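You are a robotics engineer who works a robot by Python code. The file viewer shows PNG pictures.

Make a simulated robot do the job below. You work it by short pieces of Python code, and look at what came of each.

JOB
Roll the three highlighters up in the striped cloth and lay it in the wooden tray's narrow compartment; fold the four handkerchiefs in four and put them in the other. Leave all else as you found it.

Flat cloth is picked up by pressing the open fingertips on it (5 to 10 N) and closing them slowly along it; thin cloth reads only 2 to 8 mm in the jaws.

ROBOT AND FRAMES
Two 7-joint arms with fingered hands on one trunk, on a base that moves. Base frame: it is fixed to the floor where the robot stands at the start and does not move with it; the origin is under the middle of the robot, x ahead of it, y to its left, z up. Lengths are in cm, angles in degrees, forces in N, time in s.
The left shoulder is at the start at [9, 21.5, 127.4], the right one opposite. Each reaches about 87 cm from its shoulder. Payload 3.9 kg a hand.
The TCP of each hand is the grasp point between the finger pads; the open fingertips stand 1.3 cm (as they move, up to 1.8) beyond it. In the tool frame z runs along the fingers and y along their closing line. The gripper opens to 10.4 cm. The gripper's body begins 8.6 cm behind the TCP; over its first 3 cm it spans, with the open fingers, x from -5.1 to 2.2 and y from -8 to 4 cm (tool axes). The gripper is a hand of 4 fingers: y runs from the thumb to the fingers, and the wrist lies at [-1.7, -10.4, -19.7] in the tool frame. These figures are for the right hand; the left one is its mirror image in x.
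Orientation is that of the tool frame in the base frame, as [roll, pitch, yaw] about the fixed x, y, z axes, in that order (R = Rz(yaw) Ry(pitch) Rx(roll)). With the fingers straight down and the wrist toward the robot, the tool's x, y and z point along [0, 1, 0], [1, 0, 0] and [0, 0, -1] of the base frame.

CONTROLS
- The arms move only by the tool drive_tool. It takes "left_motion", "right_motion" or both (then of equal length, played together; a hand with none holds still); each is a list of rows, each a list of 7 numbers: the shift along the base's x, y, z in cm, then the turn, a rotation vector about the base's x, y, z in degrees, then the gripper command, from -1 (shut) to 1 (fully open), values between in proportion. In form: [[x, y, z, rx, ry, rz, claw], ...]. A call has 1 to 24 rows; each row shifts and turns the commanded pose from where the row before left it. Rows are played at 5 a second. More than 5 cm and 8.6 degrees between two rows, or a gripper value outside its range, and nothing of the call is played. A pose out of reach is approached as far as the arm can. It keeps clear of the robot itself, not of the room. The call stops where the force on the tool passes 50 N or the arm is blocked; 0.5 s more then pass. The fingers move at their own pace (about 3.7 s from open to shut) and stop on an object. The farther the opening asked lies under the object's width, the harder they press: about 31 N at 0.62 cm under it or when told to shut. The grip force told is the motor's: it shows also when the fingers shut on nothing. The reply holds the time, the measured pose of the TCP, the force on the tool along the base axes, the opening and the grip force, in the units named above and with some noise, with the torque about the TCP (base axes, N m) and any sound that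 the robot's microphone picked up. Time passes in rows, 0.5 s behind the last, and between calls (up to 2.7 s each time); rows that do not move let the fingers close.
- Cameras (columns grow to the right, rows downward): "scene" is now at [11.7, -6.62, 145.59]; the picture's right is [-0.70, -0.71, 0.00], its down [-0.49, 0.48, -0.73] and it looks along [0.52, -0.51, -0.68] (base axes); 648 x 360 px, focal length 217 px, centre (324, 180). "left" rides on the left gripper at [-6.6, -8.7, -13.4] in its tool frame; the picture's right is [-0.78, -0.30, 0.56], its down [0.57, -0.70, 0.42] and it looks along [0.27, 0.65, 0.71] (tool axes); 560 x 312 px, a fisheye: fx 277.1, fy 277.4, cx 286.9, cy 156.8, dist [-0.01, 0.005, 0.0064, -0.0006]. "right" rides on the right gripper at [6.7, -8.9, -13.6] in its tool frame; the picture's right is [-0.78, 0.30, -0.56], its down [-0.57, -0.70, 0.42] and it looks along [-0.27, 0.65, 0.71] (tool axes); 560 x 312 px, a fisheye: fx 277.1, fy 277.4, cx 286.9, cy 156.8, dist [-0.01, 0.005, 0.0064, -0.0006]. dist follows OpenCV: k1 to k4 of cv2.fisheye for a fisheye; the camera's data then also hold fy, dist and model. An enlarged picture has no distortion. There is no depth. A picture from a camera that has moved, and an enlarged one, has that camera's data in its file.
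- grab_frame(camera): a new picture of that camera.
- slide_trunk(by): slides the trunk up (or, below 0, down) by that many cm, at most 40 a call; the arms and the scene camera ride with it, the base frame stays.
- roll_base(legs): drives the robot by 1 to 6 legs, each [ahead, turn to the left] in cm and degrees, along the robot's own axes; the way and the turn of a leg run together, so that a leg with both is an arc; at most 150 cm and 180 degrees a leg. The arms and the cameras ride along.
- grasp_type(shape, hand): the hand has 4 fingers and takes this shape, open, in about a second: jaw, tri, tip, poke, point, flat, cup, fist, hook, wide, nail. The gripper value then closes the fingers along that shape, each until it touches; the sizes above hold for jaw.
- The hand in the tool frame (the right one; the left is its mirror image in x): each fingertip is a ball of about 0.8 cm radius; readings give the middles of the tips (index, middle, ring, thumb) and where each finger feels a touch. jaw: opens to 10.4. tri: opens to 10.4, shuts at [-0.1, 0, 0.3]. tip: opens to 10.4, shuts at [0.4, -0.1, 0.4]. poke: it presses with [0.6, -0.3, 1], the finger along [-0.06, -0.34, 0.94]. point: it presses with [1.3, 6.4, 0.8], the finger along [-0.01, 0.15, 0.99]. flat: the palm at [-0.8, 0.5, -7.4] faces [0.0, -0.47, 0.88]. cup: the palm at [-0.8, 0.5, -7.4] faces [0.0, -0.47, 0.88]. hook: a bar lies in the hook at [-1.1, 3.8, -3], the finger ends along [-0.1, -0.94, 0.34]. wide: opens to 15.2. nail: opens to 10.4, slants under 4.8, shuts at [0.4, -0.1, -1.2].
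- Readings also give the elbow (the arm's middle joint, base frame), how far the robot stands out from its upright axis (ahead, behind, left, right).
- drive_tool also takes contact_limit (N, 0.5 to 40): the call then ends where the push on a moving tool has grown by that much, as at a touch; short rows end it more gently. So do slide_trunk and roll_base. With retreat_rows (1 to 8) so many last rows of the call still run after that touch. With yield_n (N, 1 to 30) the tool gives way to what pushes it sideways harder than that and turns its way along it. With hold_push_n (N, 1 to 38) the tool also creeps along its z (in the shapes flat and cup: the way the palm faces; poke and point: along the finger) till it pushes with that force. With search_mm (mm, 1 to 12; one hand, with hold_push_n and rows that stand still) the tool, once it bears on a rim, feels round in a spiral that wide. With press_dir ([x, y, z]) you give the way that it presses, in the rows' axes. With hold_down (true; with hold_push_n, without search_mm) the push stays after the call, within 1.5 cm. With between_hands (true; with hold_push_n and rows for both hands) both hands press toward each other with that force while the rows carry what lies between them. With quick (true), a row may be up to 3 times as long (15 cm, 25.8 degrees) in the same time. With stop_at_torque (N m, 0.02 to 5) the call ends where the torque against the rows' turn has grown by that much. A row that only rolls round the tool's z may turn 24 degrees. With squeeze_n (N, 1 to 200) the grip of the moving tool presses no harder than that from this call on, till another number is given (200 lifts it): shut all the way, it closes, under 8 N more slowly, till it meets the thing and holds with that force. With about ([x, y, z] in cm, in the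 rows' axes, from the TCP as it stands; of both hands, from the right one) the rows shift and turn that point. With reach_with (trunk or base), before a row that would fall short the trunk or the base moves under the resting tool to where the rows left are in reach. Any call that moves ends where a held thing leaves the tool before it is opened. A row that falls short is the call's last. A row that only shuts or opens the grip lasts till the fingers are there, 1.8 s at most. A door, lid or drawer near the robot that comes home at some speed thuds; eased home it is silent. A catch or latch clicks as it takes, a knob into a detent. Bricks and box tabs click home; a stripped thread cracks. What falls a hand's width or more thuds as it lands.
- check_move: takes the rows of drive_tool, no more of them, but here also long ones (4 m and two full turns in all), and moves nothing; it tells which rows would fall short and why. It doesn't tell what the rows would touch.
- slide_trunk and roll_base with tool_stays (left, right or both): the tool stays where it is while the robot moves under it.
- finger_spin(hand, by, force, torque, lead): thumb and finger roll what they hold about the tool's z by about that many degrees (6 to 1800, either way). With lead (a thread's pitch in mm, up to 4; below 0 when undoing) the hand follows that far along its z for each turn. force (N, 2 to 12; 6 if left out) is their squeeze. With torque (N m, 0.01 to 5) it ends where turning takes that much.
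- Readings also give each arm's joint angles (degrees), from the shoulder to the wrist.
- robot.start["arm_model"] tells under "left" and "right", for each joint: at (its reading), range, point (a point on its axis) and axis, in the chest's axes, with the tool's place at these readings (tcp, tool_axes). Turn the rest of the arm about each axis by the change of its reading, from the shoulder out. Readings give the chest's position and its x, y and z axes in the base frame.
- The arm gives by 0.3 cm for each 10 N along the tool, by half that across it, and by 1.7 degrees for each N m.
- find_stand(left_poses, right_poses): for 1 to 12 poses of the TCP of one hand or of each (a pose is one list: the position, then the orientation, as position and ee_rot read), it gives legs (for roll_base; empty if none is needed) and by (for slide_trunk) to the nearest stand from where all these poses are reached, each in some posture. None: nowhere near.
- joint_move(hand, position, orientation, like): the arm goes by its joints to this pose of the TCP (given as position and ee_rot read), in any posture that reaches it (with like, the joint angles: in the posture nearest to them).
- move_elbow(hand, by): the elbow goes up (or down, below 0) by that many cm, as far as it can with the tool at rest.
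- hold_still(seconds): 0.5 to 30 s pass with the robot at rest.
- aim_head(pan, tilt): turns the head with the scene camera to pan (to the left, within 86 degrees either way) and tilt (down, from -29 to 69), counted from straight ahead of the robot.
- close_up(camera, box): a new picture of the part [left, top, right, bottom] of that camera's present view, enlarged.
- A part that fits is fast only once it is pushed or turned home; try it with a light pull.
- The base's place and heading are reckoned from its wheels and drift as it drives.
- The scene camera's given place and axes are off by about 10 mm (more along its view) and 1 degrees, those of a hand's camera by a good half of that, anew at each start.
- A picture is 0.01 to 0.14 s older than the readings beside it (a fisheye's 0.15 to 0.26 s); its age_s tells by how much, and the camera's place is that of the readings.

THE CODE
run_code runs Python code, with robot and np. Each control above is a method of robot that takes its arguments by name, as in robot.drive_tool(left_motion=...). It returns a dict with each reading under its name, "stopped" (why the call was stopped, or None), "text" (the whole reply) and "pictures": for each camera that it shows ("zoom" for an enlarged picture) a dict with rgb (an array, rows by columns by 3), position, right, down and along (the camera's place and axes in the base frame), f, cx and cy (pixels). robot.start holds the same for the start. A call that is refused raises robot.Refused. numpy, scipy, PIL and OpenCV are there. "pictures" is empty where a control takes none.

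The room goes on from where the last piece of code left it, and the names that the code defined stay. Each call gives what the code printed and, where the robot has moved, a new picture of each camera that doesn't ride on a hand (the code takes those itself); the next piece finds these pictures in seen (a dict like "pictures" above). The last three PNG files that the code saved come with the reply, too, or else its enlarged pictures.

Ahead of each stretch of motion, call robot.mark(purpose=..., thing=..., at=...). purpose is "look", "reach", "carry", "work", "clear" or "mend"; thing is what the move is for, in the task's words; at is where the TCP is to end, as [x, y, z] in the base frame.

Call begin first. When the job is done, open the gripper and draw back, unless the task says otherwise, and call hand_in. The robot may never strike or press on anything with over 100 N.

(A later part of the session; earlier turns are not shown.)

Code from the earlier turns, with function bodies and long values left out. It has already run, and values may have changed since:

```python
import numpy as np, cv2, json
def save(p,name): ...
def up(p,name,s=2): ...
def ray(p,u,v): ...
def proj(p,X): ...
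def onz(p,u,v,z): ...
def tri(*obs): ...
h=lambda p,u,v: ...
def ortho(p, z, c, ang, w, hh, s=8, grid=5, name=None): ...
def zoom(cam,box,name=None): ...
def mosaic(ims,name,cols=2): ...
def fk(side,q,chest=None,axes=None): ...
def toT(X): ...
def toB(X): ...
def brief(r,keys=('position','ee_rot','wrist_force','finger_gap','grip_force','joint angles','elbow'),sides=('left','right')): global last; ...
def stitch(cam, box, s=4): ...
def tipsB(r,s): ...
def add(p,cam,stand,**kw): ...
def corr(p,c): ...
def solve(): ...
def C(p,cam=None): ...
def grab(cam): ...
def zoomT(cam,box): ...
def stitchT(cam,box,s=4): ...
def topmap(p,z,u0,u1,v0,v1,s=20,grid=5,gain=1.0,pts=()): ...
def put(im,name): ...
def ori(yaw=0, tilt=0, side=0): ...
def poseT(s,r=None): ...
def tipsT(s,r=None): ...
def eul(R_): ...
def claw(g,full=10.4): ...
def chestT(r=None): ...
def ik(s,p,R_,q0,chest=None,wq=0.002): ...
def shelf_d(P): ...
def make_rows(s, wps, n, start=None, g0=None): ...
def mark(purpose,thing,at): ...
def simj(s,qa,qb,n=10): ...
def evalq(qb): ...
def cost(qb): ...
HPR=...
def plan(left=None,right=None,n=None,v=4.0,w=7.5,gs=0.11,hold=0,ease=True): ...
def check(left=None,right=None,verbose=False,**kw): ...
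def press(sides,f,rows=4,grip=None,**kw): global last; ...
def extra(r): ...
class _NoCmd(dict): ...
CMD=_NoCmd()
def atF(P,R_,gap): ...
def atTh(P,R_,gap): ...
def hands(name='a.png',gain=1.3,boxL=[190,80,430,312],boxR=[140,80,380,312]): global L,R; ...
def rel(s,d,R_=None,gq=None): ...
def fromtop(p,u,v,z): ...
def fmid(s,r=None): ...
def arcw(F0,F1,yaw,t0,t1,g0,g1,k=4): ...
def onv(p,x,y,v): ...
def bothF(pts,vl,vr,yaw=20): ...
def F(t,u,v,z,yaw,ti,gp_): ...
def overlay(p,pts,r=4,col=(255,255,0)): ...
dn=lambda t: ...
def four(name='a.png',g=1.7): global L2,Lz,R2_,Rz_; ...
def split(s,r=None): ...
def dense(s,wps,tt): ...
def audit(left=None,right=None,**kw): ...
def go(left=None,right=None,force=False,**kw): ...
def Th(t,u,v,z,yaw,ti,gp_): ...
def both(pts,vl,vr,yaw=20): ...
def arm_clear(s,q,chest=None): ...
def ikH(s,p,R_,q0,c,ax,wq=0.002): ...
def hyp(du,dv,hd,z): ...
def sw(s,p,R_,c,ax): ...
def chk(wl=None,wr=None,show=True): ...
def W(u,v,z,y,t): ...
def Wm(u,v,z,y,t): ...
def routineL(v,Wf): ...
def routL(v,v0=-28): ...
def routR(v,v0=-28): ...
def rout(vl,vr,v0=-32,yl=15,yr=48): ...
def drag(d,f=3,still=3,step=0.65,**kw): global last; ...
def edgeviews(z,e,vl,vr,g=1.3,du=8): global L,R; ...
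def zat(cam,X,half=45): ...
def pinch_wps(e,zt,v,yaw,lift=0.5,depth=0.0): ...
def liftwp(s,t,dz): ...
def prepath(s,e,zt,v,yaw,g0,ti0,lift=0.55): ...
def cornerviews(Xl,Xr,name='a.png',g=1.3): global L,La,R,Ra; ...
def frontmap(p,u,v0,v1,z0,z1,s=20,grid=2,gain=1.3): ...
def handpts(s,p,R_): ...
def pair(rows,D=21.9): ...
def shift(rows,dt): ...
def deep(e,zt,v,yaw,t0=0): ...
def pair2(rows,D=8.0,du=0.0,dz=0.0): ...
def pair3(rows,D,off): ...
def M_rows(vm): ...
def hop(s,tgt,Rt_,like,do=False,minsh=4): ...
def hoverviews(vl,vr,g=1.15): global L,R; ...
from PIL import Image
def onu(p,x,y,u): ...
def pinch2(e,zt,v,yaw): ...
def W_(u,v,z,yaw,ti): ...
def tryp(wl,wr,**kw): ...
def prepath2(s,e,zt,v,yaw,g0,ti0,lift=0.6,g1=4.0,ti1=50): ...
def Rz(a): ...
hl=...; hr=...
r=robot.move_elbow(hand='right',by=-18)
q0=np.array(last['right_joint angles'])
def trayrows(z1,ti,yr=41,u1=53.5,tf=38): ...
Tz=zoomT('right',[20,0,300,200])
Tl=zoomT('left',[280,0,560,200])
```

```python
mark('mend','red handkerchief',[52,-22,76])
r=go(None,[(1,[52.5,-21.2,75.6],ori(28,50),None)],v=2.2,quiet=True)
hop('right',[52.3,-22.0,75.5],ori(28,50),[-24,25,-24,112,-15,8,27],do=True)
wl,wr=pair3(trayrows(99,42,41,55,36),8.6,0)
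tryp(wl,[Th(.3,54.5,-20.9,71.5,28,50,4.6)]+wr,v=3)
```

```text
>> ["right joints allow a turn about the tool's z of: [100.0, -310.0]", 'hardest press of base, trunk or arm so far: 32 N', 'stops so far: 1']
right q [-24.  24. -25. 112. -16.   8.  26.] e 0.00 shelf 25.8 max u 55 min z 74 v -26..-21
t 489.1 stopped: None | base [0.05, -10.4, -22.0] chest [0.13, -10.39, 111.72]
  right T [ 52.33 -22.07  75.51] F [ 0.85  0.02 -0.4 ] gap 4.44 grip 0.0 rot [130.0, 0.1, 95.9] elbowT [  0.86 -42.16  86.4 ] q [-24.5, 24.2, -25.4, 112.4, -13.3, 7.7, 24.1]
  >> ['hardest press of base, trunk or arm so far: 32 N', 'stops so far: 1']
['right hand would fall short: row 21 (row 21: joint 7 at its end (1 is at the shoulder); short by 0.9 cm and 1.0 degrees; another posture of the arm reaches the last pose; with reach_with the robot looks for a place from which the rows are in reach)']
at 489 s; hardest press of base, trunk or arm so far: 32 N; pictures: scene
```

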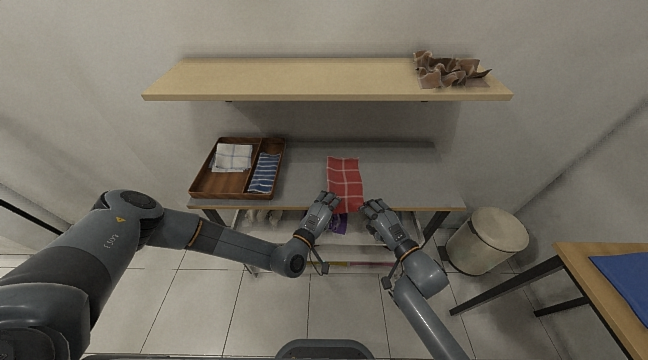

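```python
mark('reach','red handkerchief',[56,-20.6,75.5])
wl=[Th(1,54.5,-11.5,70.8,-28,53,5.1),Th(1.6,55.0,-11.5,70.8,-28,53,5.1),Th(2.3,55.85,-11.55,71.0,-28,52,4.9),Th(3.2,55.8,-11.55,72.4,-28,48,3.2),Th(4.2,55.65,-11.55,73.8,-28,45,1.6),Th(5.2,55.55,-11.55,74.65,-28,42,0)]
wr=[Th(1,53.2,-21.4,71.6,28,50,4.5),Th(1.6,54.8,-20.9,71.5,28,50,4.5),Th(2.3,55.9,-20.8,71.8,28,49,4.2),Th(3.2,55.95,-20.8,72.9,28,46,2.8),Th(4.2,55.95,-20.8,74.0,28,44,1.5),Th(5.2,55.9,-20.8,74.75,28,42,0)]
r=go(wl,wr,n=19,hold=3,squeeze_n=15)
print(tipsT('left').round(2).tolist(),tipsT('right').round(2).tolist())
cornerviews(poseT('left')[0],poseT('right')[0])
```

```text
left rows 22 / 22 err [0.05 0.03 0.12] rot err [-0.24 -0.67  0.2 ]
right rows 22 / 22 err [-0.01  0.07 -0.01] rot err [-0.05  0.09  0.01]
t 494.0 stopped: None | base [0.05, -10.4, -22.0] chest [0.11, -10.39, 111.75]
  left T [ 55.99 -11.72  75.55] F [ 0.45 -1.11  3.1 ] gap 0.0 grip 15.4 rot [137.3, -0.1, 40.2] elbowT [ 35.93  27.14 103.38] q [62.7, 45.0, -113.0, 102.3, -48.4, -60.9, 134.5]
  right T [ 56.28 -20.52  75.52] F [ 0.87  0.24 -0.4 ] gap 0.52 grip 15.2 rot [138.1, 0.0, 96.0] elbowT [  6.37 -44.27  85.88] q [-13.9, 28.3, -29.3, 111.9, -10.5, -7.4, 28.3]
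  >> ['left_mean force: [-0.35, -0.75, 1.6]', 'right_mean force: [0.74, -0.02, -0.5]', "left joints allow a turn about the tool's z of: [140.0, -140.0]", "right joints allow a turn about the tool's z of: [30.0, -310.0]", 'hardest press of base, trunk or arm so far: 32 N', 'stops so far: 1']
[[56.46, -12.77, 75.63], [57.18, -11.03, 75.36], [57.37, -9.17, 75.55], [55.69, -11.41, 74.48]] [[56.62, -19.5, 75.87], [57.62, -21.09, 75.97], [58.09, -22.96, 75.79], [55.84, -20.74, 74.97]]
at 494 s; hardest press of base, trunk or arm so far: 32 N; pictures: scene, a.png
```

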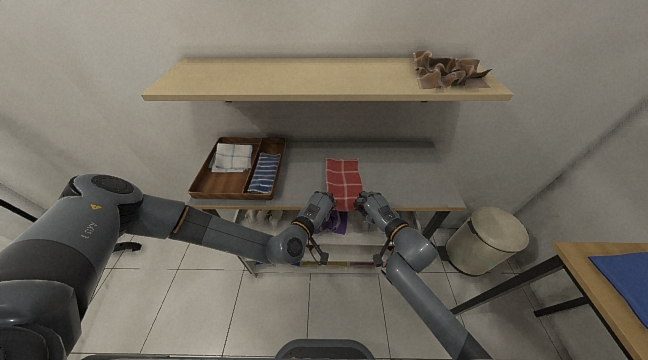

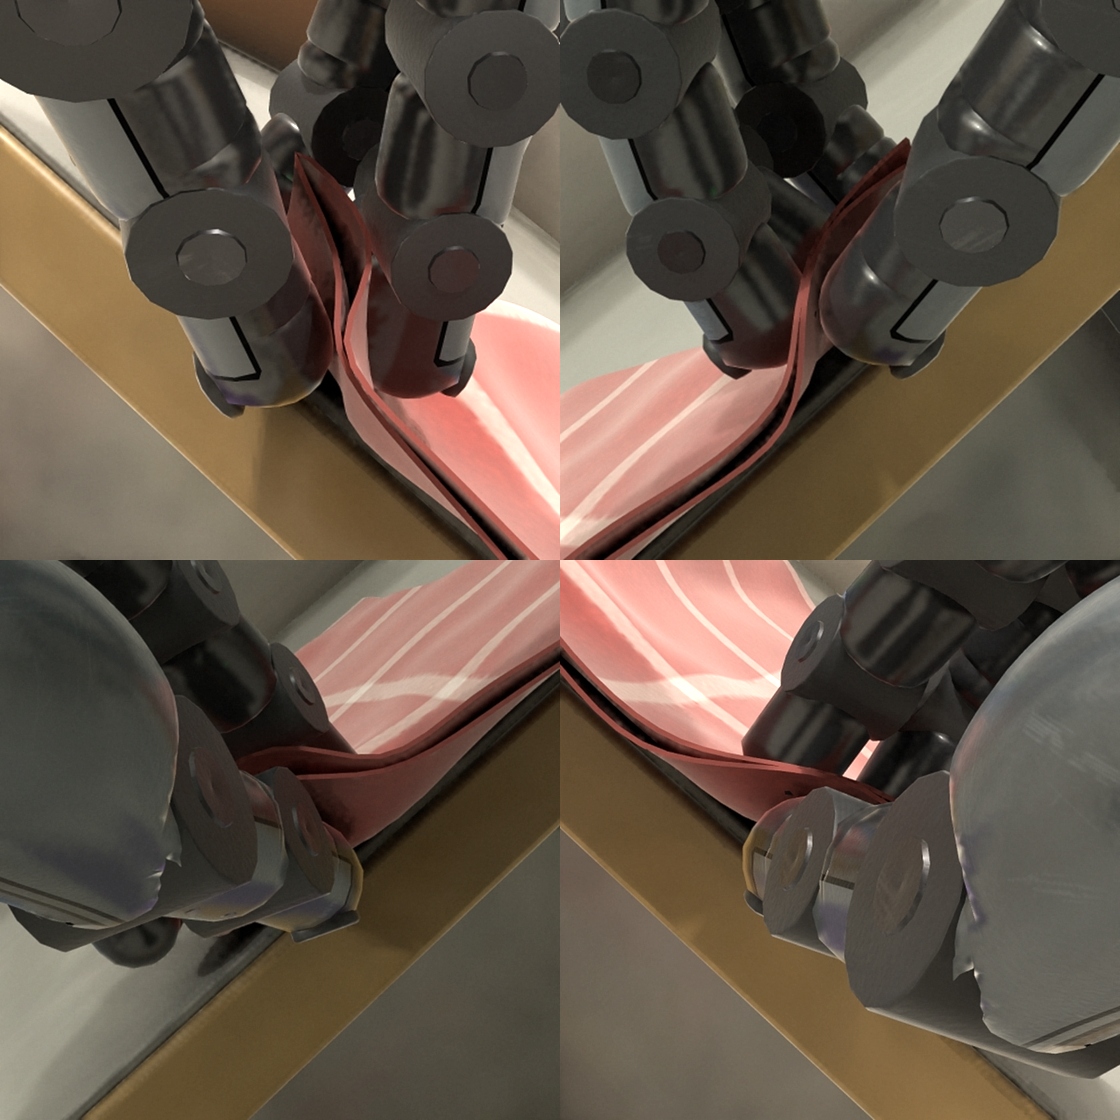

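```python
mark('carry','red handkerchief',[55.5,0,101])
wl,wr=pair2([(1,56.5,-11.7,81,-28,28,42),(2,57,-9.5,91,-27,30,42),(3,55.3,-1,101,-25,32,42)],D=8.6,du=0.2,dz=0.0)
r=go(wl,wr,v=2.6)
S=zoomT('scene',[245,90,375,220]); Lf=grab('left'); Rf=grab('right')
mosaic([frontmap(p,56.2,-16,8,72,104,s=18,gain=1.6) for p in (S,Lf,Rf)],'b.png',3)
Ra=zat('right',poseT('left')[0]); La=zat('left',poseT('right')[0])
mosaic([np.clip(x['rgb']*1.5,0,255).astype(np.uint8) for x in (Ra,La)],'a.png')
```

```text
left rows 13 / 13 err [-0.05 -0.05 -0.05] rot err [-0.1   0.27 -0.39]
right rows 13 / 13 err [-0.04 -0.01 -0.05] rot err [0.17 0.11 0.11]
t 497.5 stopped: None | base [0.05, -10.4, -22.0] chest [0.15, -10.42, 111.72]
  left T [ 55.25  -1.05 100.95] F [-0.85 -0.56 -0.1 ] gap 0.0 grip 14.9 rot [138.2, 0.2, 42.6] elbowT [ 22.84  38.78 119.9 ] q [84.8, 92.4, -106.5, 142.2, -26.6, -41.9, 119.9]
  right T [ 55.46  -9.61 100.95] F [ 0.54  0.   -0.3 ] gap 0.52 grip 15.3 rot [138.0, -0.2, 100.1] elbowT [ 22.87 -46.41  89.31] q [18.3, 35.6, -38.3, 139.0, -0.2, -54.7, 40.3]
  >> ["left joints allow a turn about the tool's z of: [30.0, -10.0]", "right joints allow a turn about the tool's z of: [60.0, -310.0]", 'hardest press of base, trunk or arm so far: 32 N', 'stops so far: 1']
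at 499 s; hardest press of base, trunk or arm so far: 32 N; pictures: scene, b.png, a.png
```

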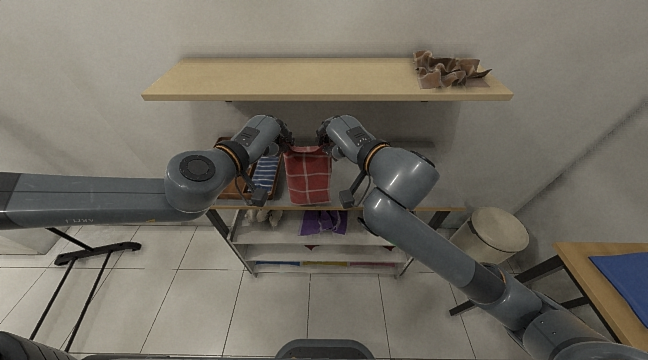

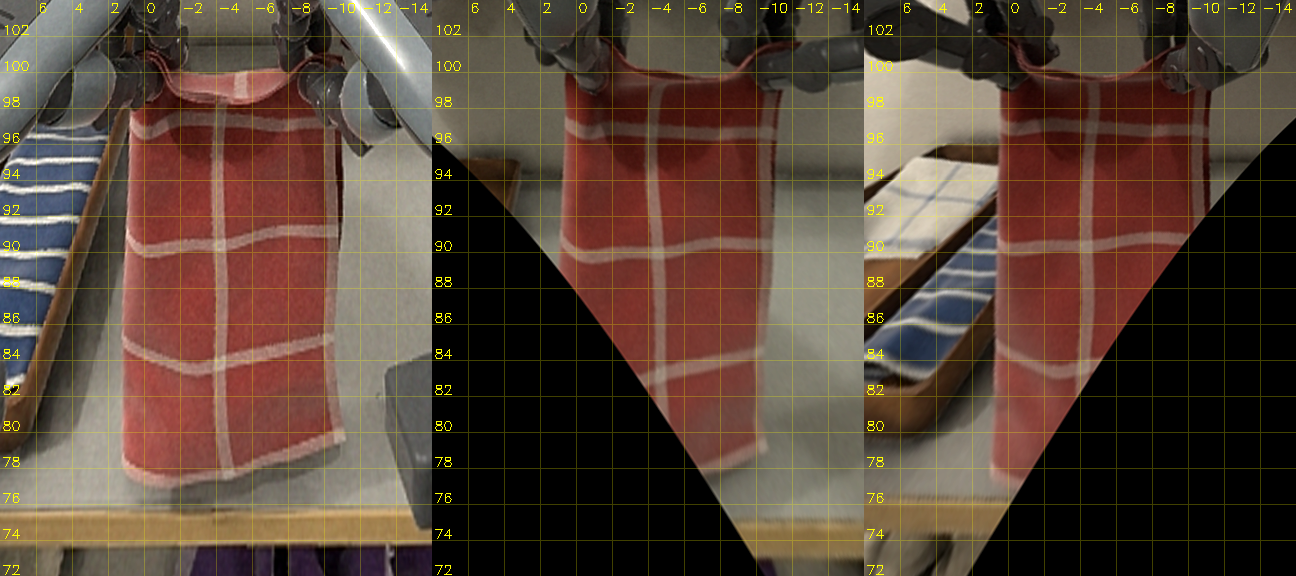

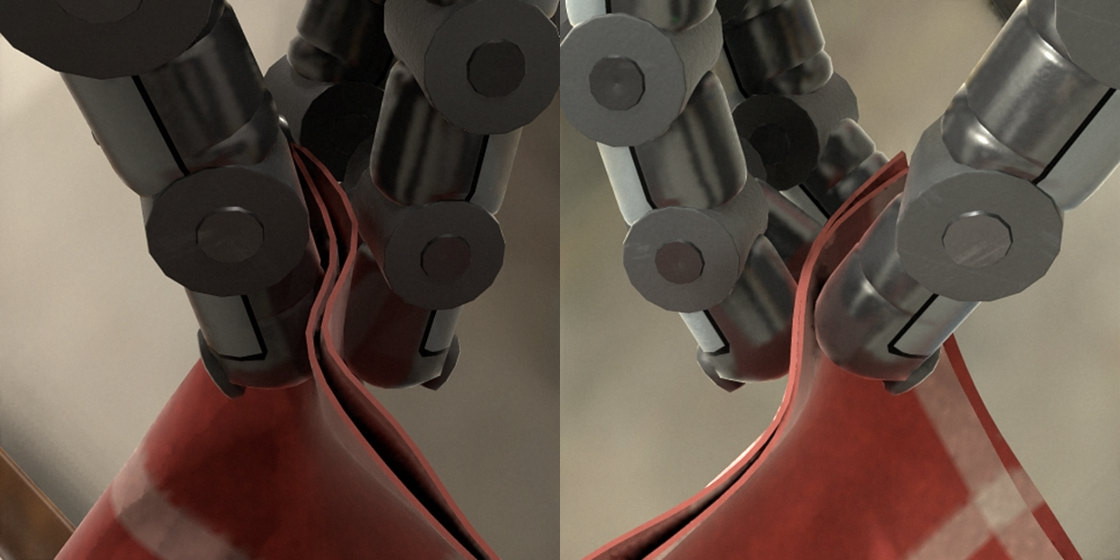

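```python
A_=[(1,54.9,10,102,0,-22,37,42),(2,54.6,24.5,101.5,0,-18,41,42),(2.5,54.4,26.0,98,0,-18,41,42),(3,54.5,26.1,94,0,-18,41,42),(4,59.5,26.1,89,25,-18,41,42),(5,66,26.1,87.5,55,-18,41,42)]
B_=[(6,72,26.1,89.5,0,-18,41,45),(7,73,26.1,85,0,-18,41,44),(8,68,26.1,81,0,-18,41,40),(9,63.5,26.1,78,0,-18,41,36)]
wl,wr=pair3(A_,8.5,0); tryp(wl,wr,v=2.8)
wl,wr=pair3(A_+B_,8.5,0); tryp(wl,wr,v=2.8)
```

```text
OK
OK
at 499 s; hardest press of base, trunk or arm so far: 32 N; pictures: scene
```

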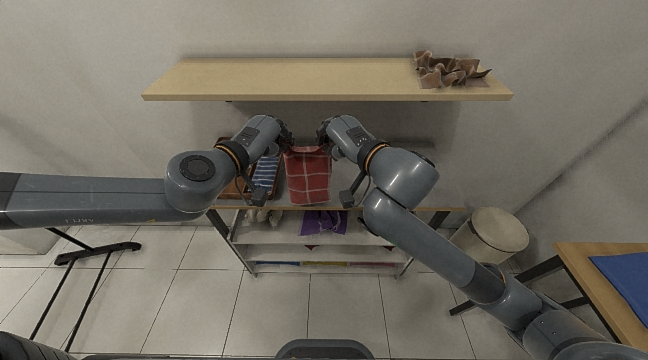

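```python
A_=[(1,54.7,10,102,0,-22,37,42),(2,54.0,24.5,101.5,0,-18,41,42),(2.5,53.8,26.0,98,0,-18,41,42),(3,54.2,26.1,94,0,-18,41,42),(4,59.5,26.1,89,25,-18,41,42),(5,66,26.1,87.5,55,-18,41,42)]
wl,wr=pair3(A_,8.5,0)
mark('carry','red handkerchief',[66,30.3,87.5])
r=go(wl,wr,v=2.7)
S=zoomT('scene',[130,100,290,240]); Lf=grab('left'); Rf=grab('right')
mosaic([np.clip(x['rgb']*1.5,0,255).astype(np.uint8) for x in (Lf,Rf)],'a.png'); Image.fromarray(S['rgb']).save('b.png')
```

```text
left rows 21 / 21 err [ 0.06  0.07 -0.09] rot err [0.19 0.25 0.31]
right rows 21 / 21 err [ 0.04 -0.01 -0.01] rot err [-0.08 -0.07  0.11]
t 505.3 stopped: None | base [0.05, -10.4, -22.0] chest [0.15, -10.38, 111.83]
  left T [66.06 30.42 87.41] F [-0.3  -0.34  0.4 ] gap 0.0 grip 14.3 rot [138.3, -0.1, 50.3] elbowT [12.21 38.37 98.3 ] q [-3.6, 63.5, -11.8, 92.0, -20.5, 11.7, 80.1]
  right T [66.04 21.84 87.49] F [0.87 0.24 0.  ] gap 0.52 grip 15.2 rot [138.0, 0.1, 109.1] elbowT [ 36.15 -24.08  96.99] q [59.0, -0.8, -71.6, 57.4, -30.6, -26.9, 92.1]
  >> ["left joints allow a turn about the tool's z of: [290.0, -180.0]", "right joints allow a turn about the tool's z of: [30.0, -80.0]", 'hardest press of base, trunk or arm so far: 32 N', 'stops so far: 1']
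at 506 s; hardest press of base, trunk or arm so far: 32 N; pictures: scene, a.png, b.png
```

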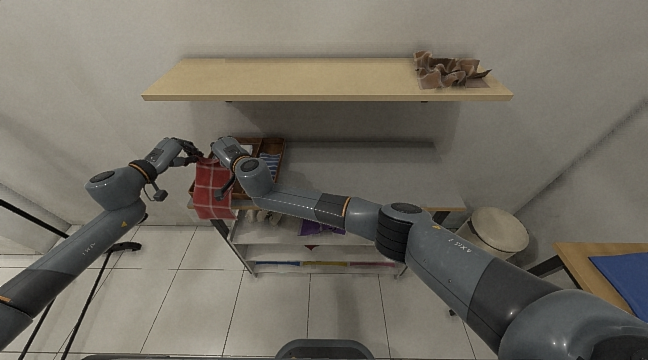

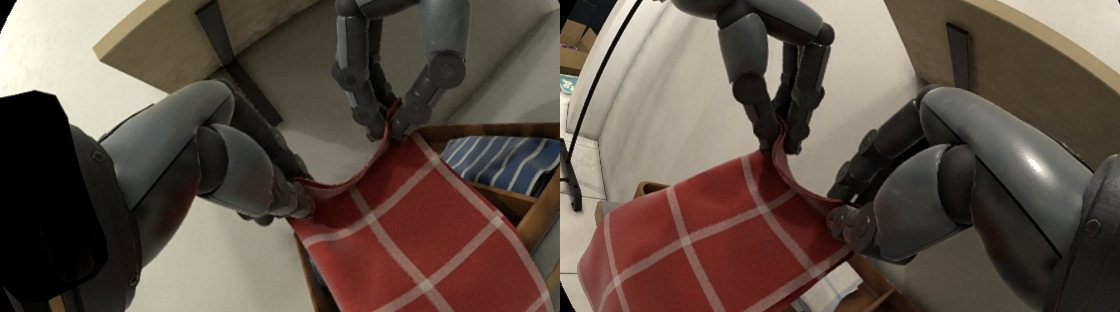

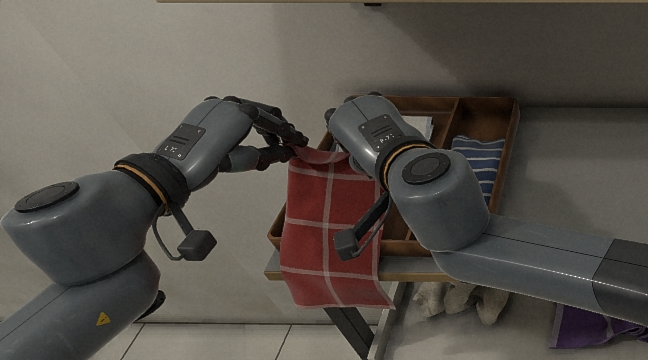

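```python
for u,z,ti in [(72,93,48),(73,92,47),(74,91,46),(72.5,93.5,50)]:
    wl,wr=pair3([(1,u,26.1,z,20,-18,41,ti)],8.5,0); print(u,z,ti,end=' '); tryp(wl,wr,v=2)
    print([round(float((shelf_d(handpts(s,np.array(w[-1][1]),w[-1][2]))-HPR[:,3]).min()),1) for s,w in (('left',wl),('right',wr))])
```

```text
72 93 48 OK
[2.5, 2.5]
73 92 47 OK
[3.4, 3.4]
74 91 46 OK
[4.3, 4.3]
72.5 93.5 50 OK
[2.2, 2.2]
at 506 s; hardest press of base, trunk or arm so far: 32 N; pictures: scene
```

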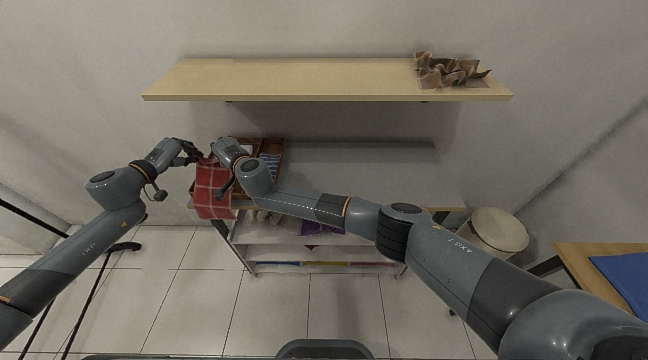

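```python
wl,wr=pair3([(1,73,26.1,91.8,20,-18,41,47)],8.5,0)
mark('work','red handkerchief',[73,30.3,91.8])
r=go(wl,wr,v=1.5)
S=zoomT('scene',[150,120,300,230]); Lf=grab('left'); Rf=grab('right')
mosaic([np.clip(x['rgb']*1.5,0,255).astype(np.uint8) for x in (Lf,Rf)],'a.png'); Image.fromarray(np.clip(S['rgb']*1.4,0,255).astype(np.uint8)).save('b.png')
mosaic([topmap(p,75,54,84,14,40,s=16,grid=2,gain=1.6) for p in (S,Lf,Rf)],'c.png',3)
```

```text
left rows 7 / 7 err [-0.05 -0.02  0.05] rot err [ 0.13  0.06 -0.19]
right rows 7 / 7 err [ 0.02 -0.01  0.  ] rot err [-0.14  0.01  0.01]
t 507.8 stopped: None | base [0.05, -10.4, -22.0] chest [0.16, -10.4, 111.78]
  left T [72.95 30.33 91.85] F [-0.61 -0.36  0.3 ] gap 0.0 grip 14.6 rot [133.1, -0.1, 49.8] elbowT [18.49 37.23 98.  ] q [12.2, 60.9, -17.9, 80.7, -19.0, 14.8, 79.8]
  right T [73.02 21.84 91.8 ] F [ 0.98 -0.03 -0.4 ] gap 0.52 grip 14.4 rot [133.1, 0.1, 109.0] elbowT [ 38.49 -21.32 103.2 ] q [74.1, -2.4, -78.5, 36.3, -50.5, -15.9, 130.7]
  >> ["left joints allow a turn about the tool's z of: [300.0, -190.0]", "right joints allow a turn about the tool's z of: [30.0, 0.0]", 'hardest press of base, trunk or arm so far: 32 N', 'stops so far: 1']
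at 508 s; hardest press of base, trunk or arm so far: 32 N; pictures: scene, a.png, b.png, c.png
```

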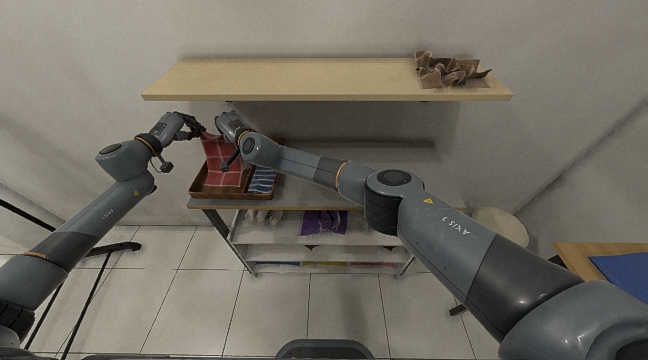

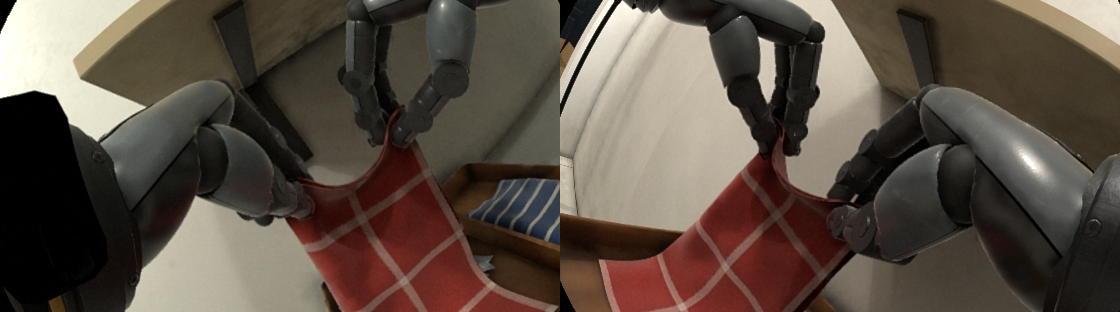

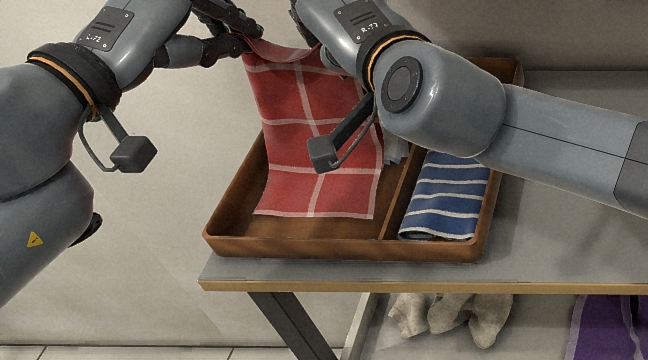

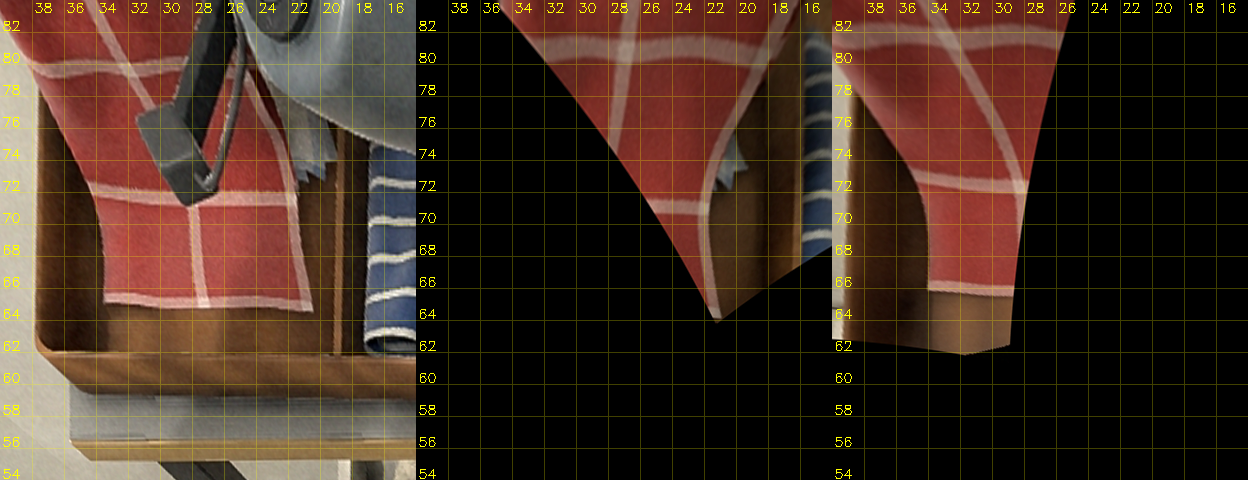

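```python
wl,wr=pair3([(1,69.5,26.0,93.6,0,-18,41,47),(2,65.3,25.8,94.8,0,-18,41,46)],8.5,0)
mark('work','red handkerchief',[65.3,30,94.8])
r=go(wl,wr,v=1.5)
S=zoomT('scene',[150,120,300,230]); Lf=grab('left'); Rf=grab('right')
mosaic([np.clip(x['rgb']*1.5,0,255).astype(np.uint8) for x in (Lf,Rf)],'a.png'); Image.fromarray(np.clip(S['rgb']*1.4,0,255).astype(np.uint8)).save('b.png')
mosaic([topmap(p,74.8,54,84,14,40,s=16,grid=2,gain=1.6) for p in (S,Lf,Rf)],'c.png',3)
```

```text
left rows 7 / 7 err [ 0.03 -0.01  0.03] rot err [-0.1   0.03 -0.09]
right rows 7 / 7 err [-0.05  0.04  0.  ] rot err [ 0.34 -0.24 -0.09]
t 510.4 stopped: None | base [0.05, -10.4, -22.0] chest [0.17, -10.39, 111.81]
  left T [65.33 30.04 94.83] F [-0.54 -0.    0.7 ] gap 0.0 grip 15.4 rot [134.0, 0.1, 49.9] elbowT [ 10.94  39.68 100.8 ] q [-7.8, 68.6, -4.4, 99.4, -18.0, 10.2, 83.6]
  right T [65.25 21.59 94.8 ] F [ 1.08  0.   -0.5 ] gap 0.52 grip 14.3 rot [133.6, -0.1, 108.9] elbowT [ 40.36 -26.7  104.29] q [74.6, 9.2, -84.3, 69.9, -22.3, -36.0, 106.3]
  >> ["left joints allow a turn about the tool's z of: [300.0, -160.0]", "right joints allow a turn about the tool's z of: [60.0, -100.0]", 'hardest press of base, trunk or arm so far: 32 N', 'stops so far: 1']
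at 511 s; hardest press of base, trunk or arm so far: 32 N; pictures: scene, a.png, b.png, c.png
```

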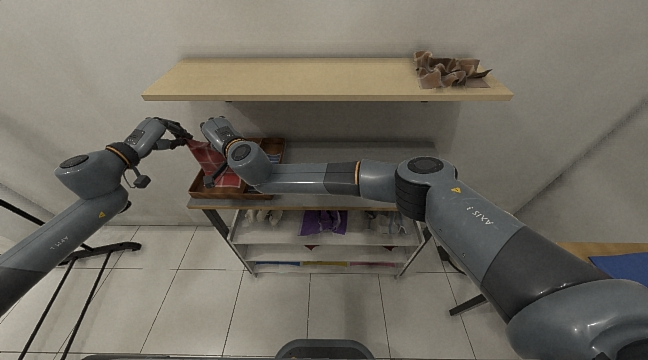

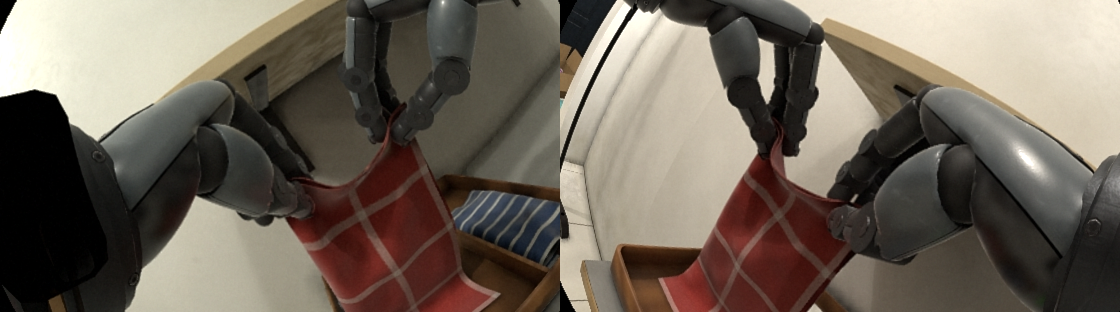

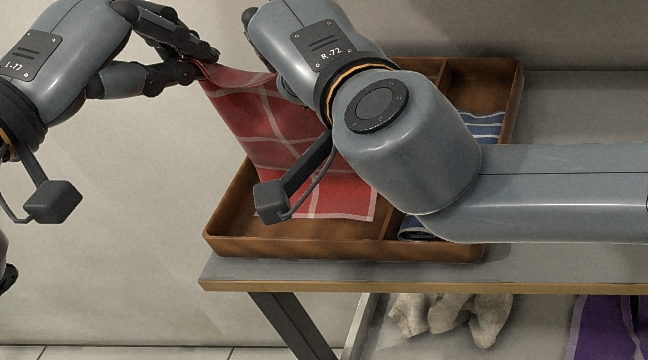

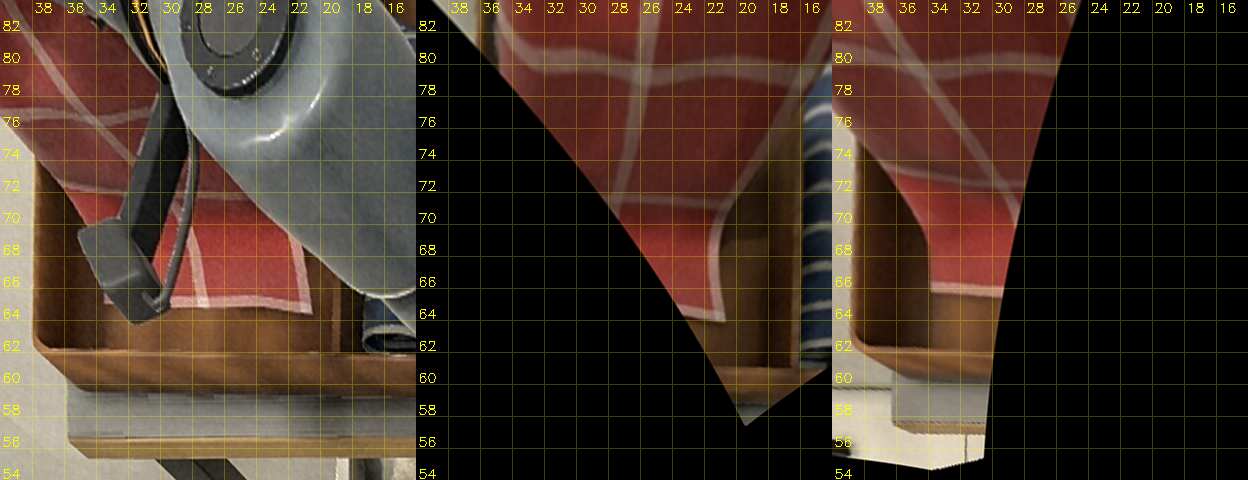

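```python
wl,wr=pair3([(1,63.5,25.6,97.8,0,-18,41,45),(2,60.0,25.4,99.3,0,-18,41,44)],8.5,0)
mark('mend','red handkerchief',[60,29.7,99.3])
r=go(wl,wr,v=1.4,hold=2)
S=zoomT('scene',[150,120,300,230]); Lf=grab('left'); Rf=grab('right')
mosaic([np.clip(x['rgb']*1.5,0,255).astype(np.uint8) for x in (Lf,Rf)],'a.png'); Image.fromarray(np.clip(S['rgb']*1.4,0,255).astype(np.uint8)).save('b.png')
mosaic([topmap(p,75.6,54,84,14,40,s=16,grid=2,gain=1.6) for p in (S,Lf,Rf)],'c.png',3)
```

```text
left rows 9 / 9 err [ 0.03 -0.03  0.  ] rot err [-0.16 -0.16  0.31]
right rows 9 / 9 err [ 0.03  0.02 -0.01] rot err [-0.06  0.22  0.01]
t 512.7 stopped: None | base [0.05, -10.4, -22.0] chest [0.18, -10.39, 111.78]
  left T [60.03 29.62 99.3 ] F [-0.67  0.05  0.2 ] gap 0.0 grip 14.8 rot [135.8, 0.1, 50.3] elbowT [  5.91  40.91 106.01] q [-27.1, 76.4, 12.4, 111.6, -15.9, 7.7, 89.8]
  right T [60.03 21.17 99.29] F [ 0.7   0.39 -0.1 ] gap 0.52 grip 15.3 rot [136.2, -0.1, 109.0] elbowT [ 41.47 -28.42 107.5 ] q [79.8, 14.5, -84.1, 87.2, -8.1, -47.4, 97.2]
  >> ['left_mean force: [-0.69, 0.34, 0.26]', 'right_mean force: [0.68, -0.14, -0.44]', "left joints allow a turn about the tool's z of: [310.0, -150.0]", "right joints allow a turn about the tool's z of: [70.0, -130.0]", 'hardest press of base, trunk or arm so far: 32 N', 'stops so far: 1']
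at 513 s; hardest press of base, trunk or arm so far: 32 N; pictures: scene, a.png, b.png, c.png
```

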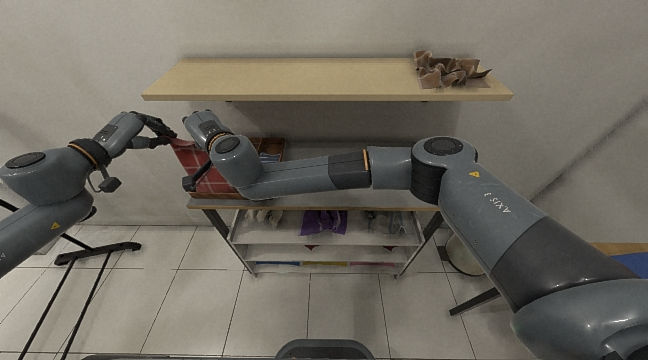

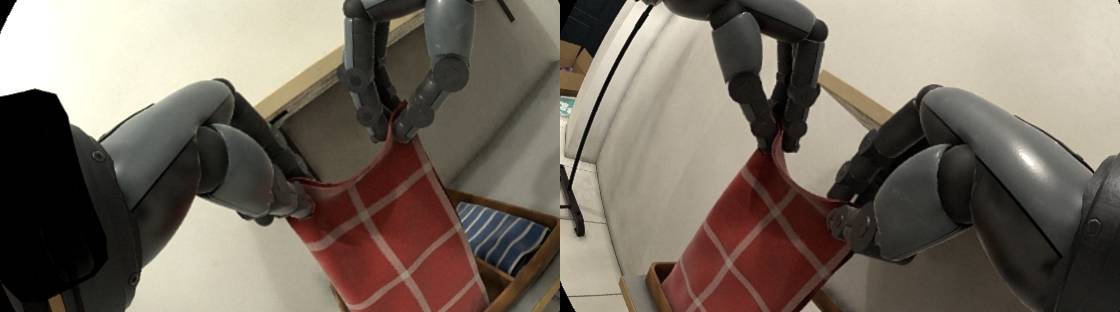

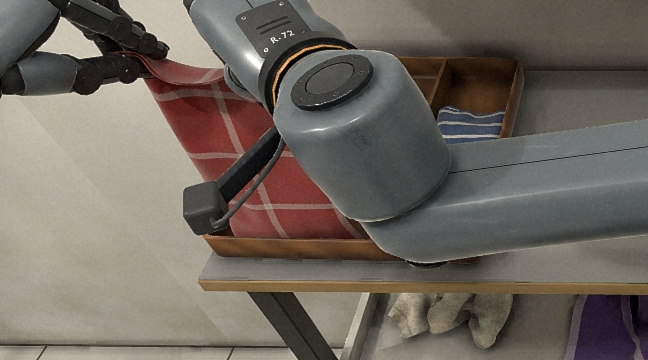

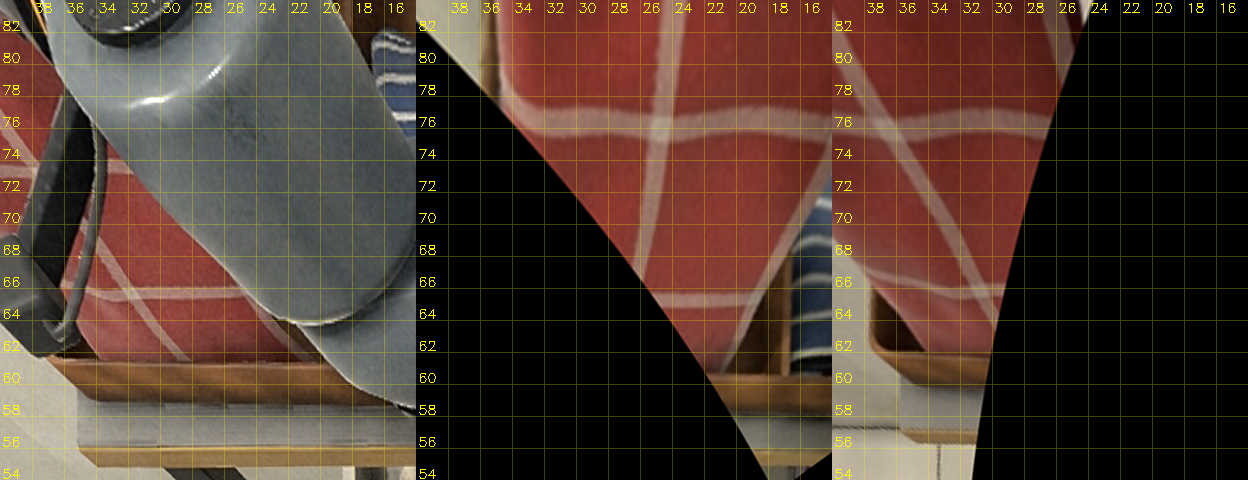

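```python
wl,wr=pair3([(1,61.2,25.5,98.1,0,-18,41,44),(2,64,25.7,96.6,0,-18,41,45),(3,67.2,25.9,93.3,0,-18,41,45)],8.5,0)
mark('work','red handkerchief',[67.2,30.1,93.3])
r=go(wl,wr,v=1.3)
S=zoomT('scene',[150,120,300,230]); Lf=grab('left'); Rf=grab('right')
mosaic([np.clip(x['rgb']*1.5,0,255).astype(np.uint8) for x in (Lf,Rf)],'a.png'); Image.fromarray(np.clip(S['rgb']*1.4,0,255).astype(np.uint8)).save('b.png')
mosaic([topmap(p,74.8,54,84,14,40,s=16,grid=2,gain=1.6) for p in (S,Lf,Rf)],'c.png',3)
```

```text
left rows 9 / 9 err [-0.01  0.06 -0.02] rot err [-0.   -0.   -0.19]
right rows 9 / 9 err [ 0.06 -0.03  0.05] rot err [-0.21  0.09  0.01]
t 515.9 stopped: None | base [0.05, -10.4, -22.0] chest [0.16, -10.36, 111.83]
  left T [67.19 30.21 93.28] F [-0.39 -0.37  0.4 ] gap 0.0 grip 14.8 rot [135.0, 0.0, 49.8] elbowT [ 12.91  39.3  100.09] q [-2.0, 67.2, -9.1, 94.0, -21.4, 11.7, 85.8]
  right T [67.26 21.62 93.35] F [ 0.87  0.24 -0.7 ] gap 0.52 grip 14.7 rot [135.2, 0.1, 109.0] elbowT [ 40.01 -25.67 104.01] q [74.3, 6.9, -84.0, 63.2, -22.5, -31.4, 106.6]
  >> ["left joints allow a turn about the tool's z of: [300.0, -170.0]", "right joints allow a turn about the tool's z of: [50.0, -90.0]", 'hardest press of base, trunk or arm so far: 32 N', 'stops so far: 1']
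at 516 s; hardest press of base, trunk or arm so far: 32 N; pictures: scene, a.png, b.png, c.png
```

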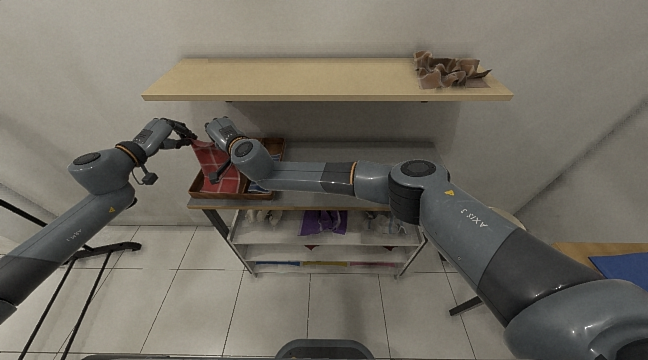

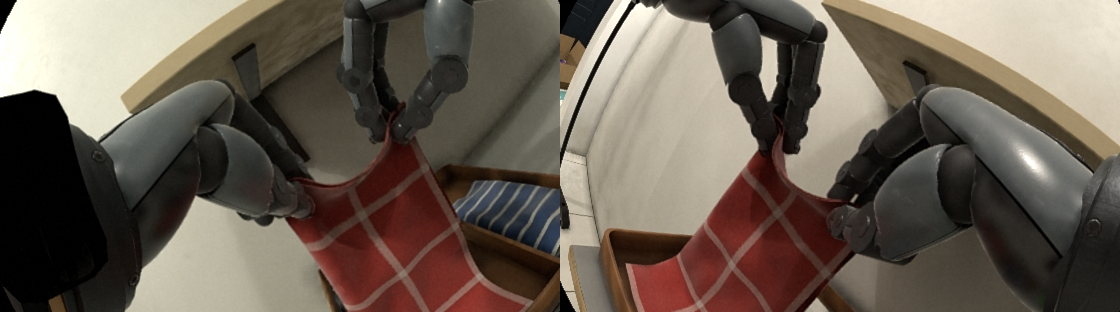

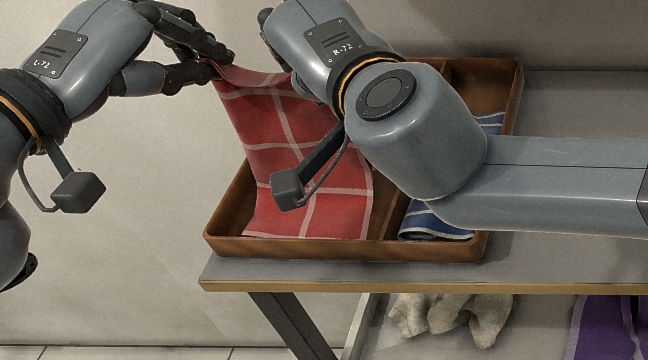

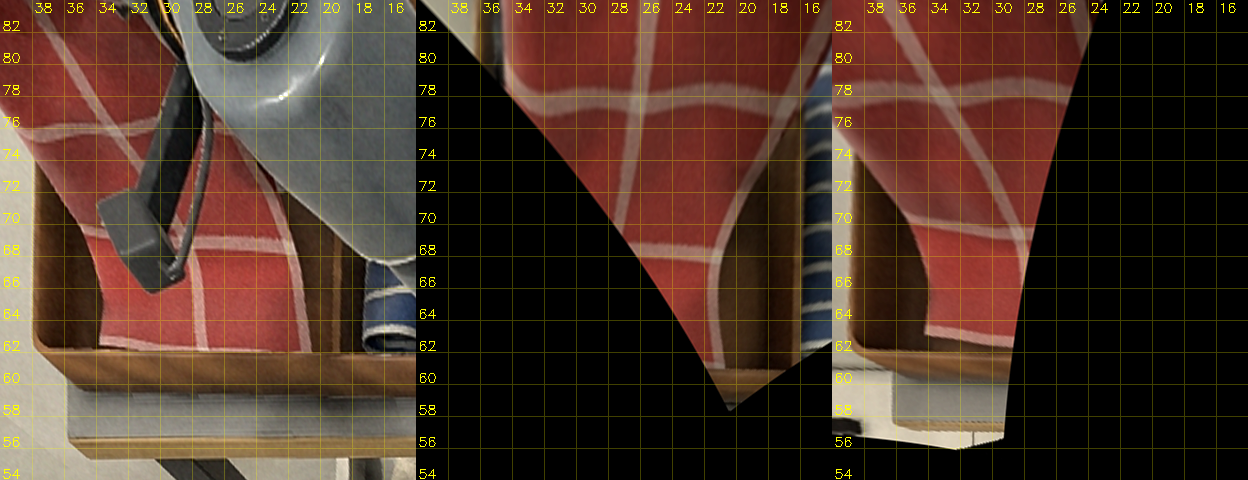

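```python
wl,wr=pair3([(1,70.5,26.2,89.2,0,-18,41,45),(2,72.8,26.4,85.3,0,-18,41,44),(2.8,72.0,26.4,82.6,0,-18,41,42),(3.8,68.5,26.4,81.3,0,-18,41,39),(4.6,65.8,26.4,79.9,0,-18,41,36)],8.5,0)
mark('work','red handkerchief',[65.8,30.6,80])
r=go(wl,wr,v=1.6)
S=zoomT('scene',[150,120,300,230]); Lf=grab('left'); Rf=grab('right')
mosaic([np.clip(x['rgb']*1.5,0,255).astype(np.uint8) for x in (Lf,Rf)],'a.png'); Image.fromarray(np.clip(S['rgb']*1.4,0,255).astype(np.uint8)).save('b.png')
mosaic([topmap(p,74.9,54,84,14,40,s=16,grid=2,gain=1.6) for p in (S,Lf,Rf)],'c.png',3)
```

```text
left rows 14 / 14 err [ 0.   -0.01 -0.04] rot err [-0.03  0.22 -0.09]
right rows 14 / 14 err [-0.08  0.02 -0.02] rot err [ 0.22  0.06 -0.09]
t 519.4 stopped: None | base [0.05, -10.4, -22.0] chest [0.17, -10.35, 111.79]
  left T [65.8  30.64 79.86] F [-0.45  0.04  0.7 ] gap 0.0 grip 15.0 rot [144.2, 0.1, 49.9] elbowT [13.48 37.36 96.61] q [-0.3, 60.1, -18.5, 84.1, -23.6, 13.7, 79.6]
  right T [65.72 22.17 79.88] F [ 0.65  0.26 -0.2 ] gap 0.52 grip 14.6 rot [143.9, -0.2, 108.9] elbowT [ 36.54 -21.79  98.79] q [65.3, -4.1, -87.4, 44.6, -29.8, -23.9, 111.3]
  >> ["left joints allow a turn about the tool's z of: [290.0, -190.0]", "right joints allow a turn about the tool's z of: [30.0, -10.0]", 'hardest press of base, trunk or arm so far: 32 N', 'stops so far: 1']
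at 519 s; hardest press of base, trunk or arm so far: 32 N; pictures: scene, a.png, b.png, c.png
```

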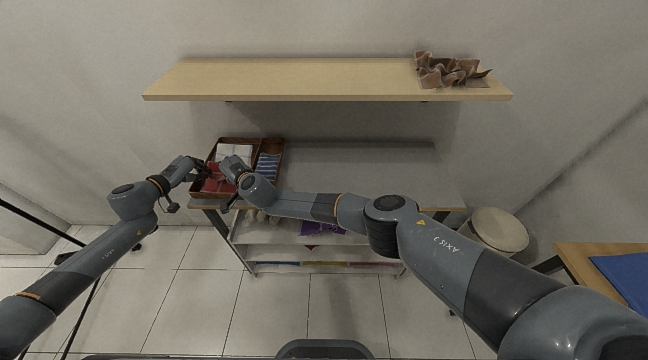

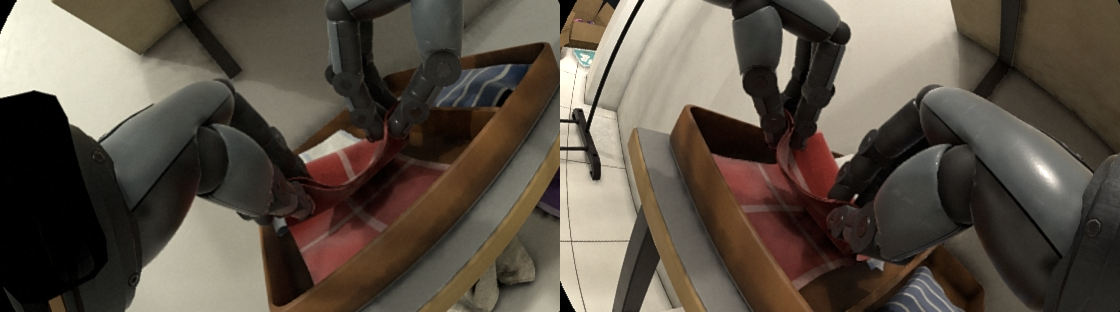

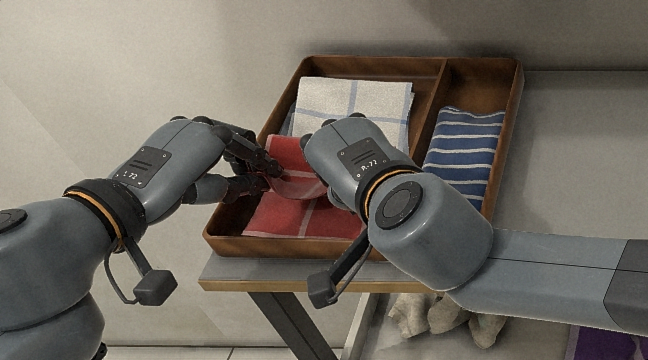

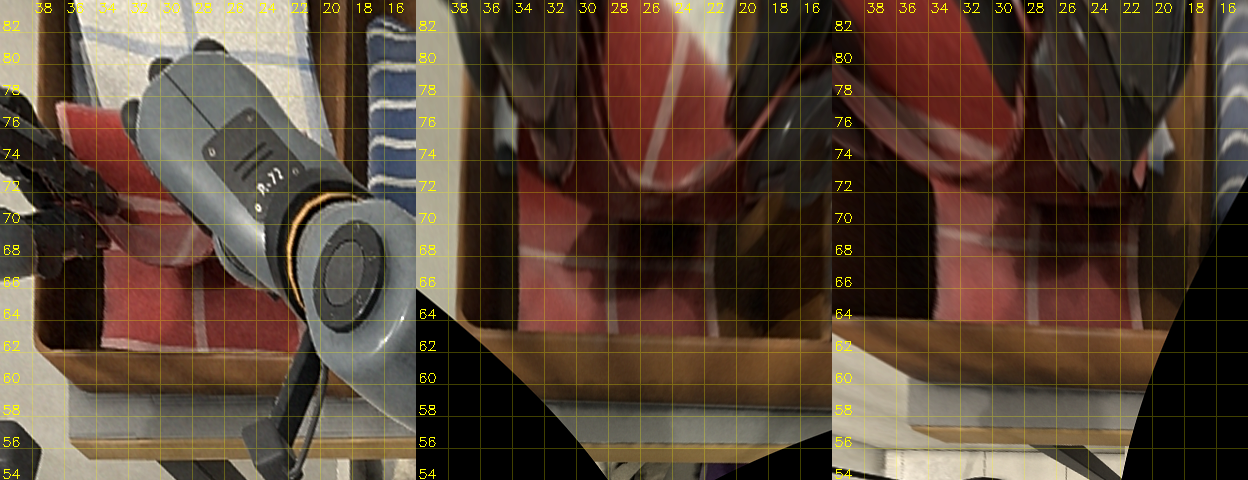

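```python
La=zat('left',poseT('right')[0]+[-2,-1,1],70); R=zat('right',poseT('right')[0]+[-2,-1,1],60)
mosaic([np.clip(x['rgb']*1.7,0,255).astype(np.uint8) for x in (La,R)],'a.png')
```

```text
at 519 s; hardest press of base, trunk or arm so far: 32 N; pictures: a.png
```

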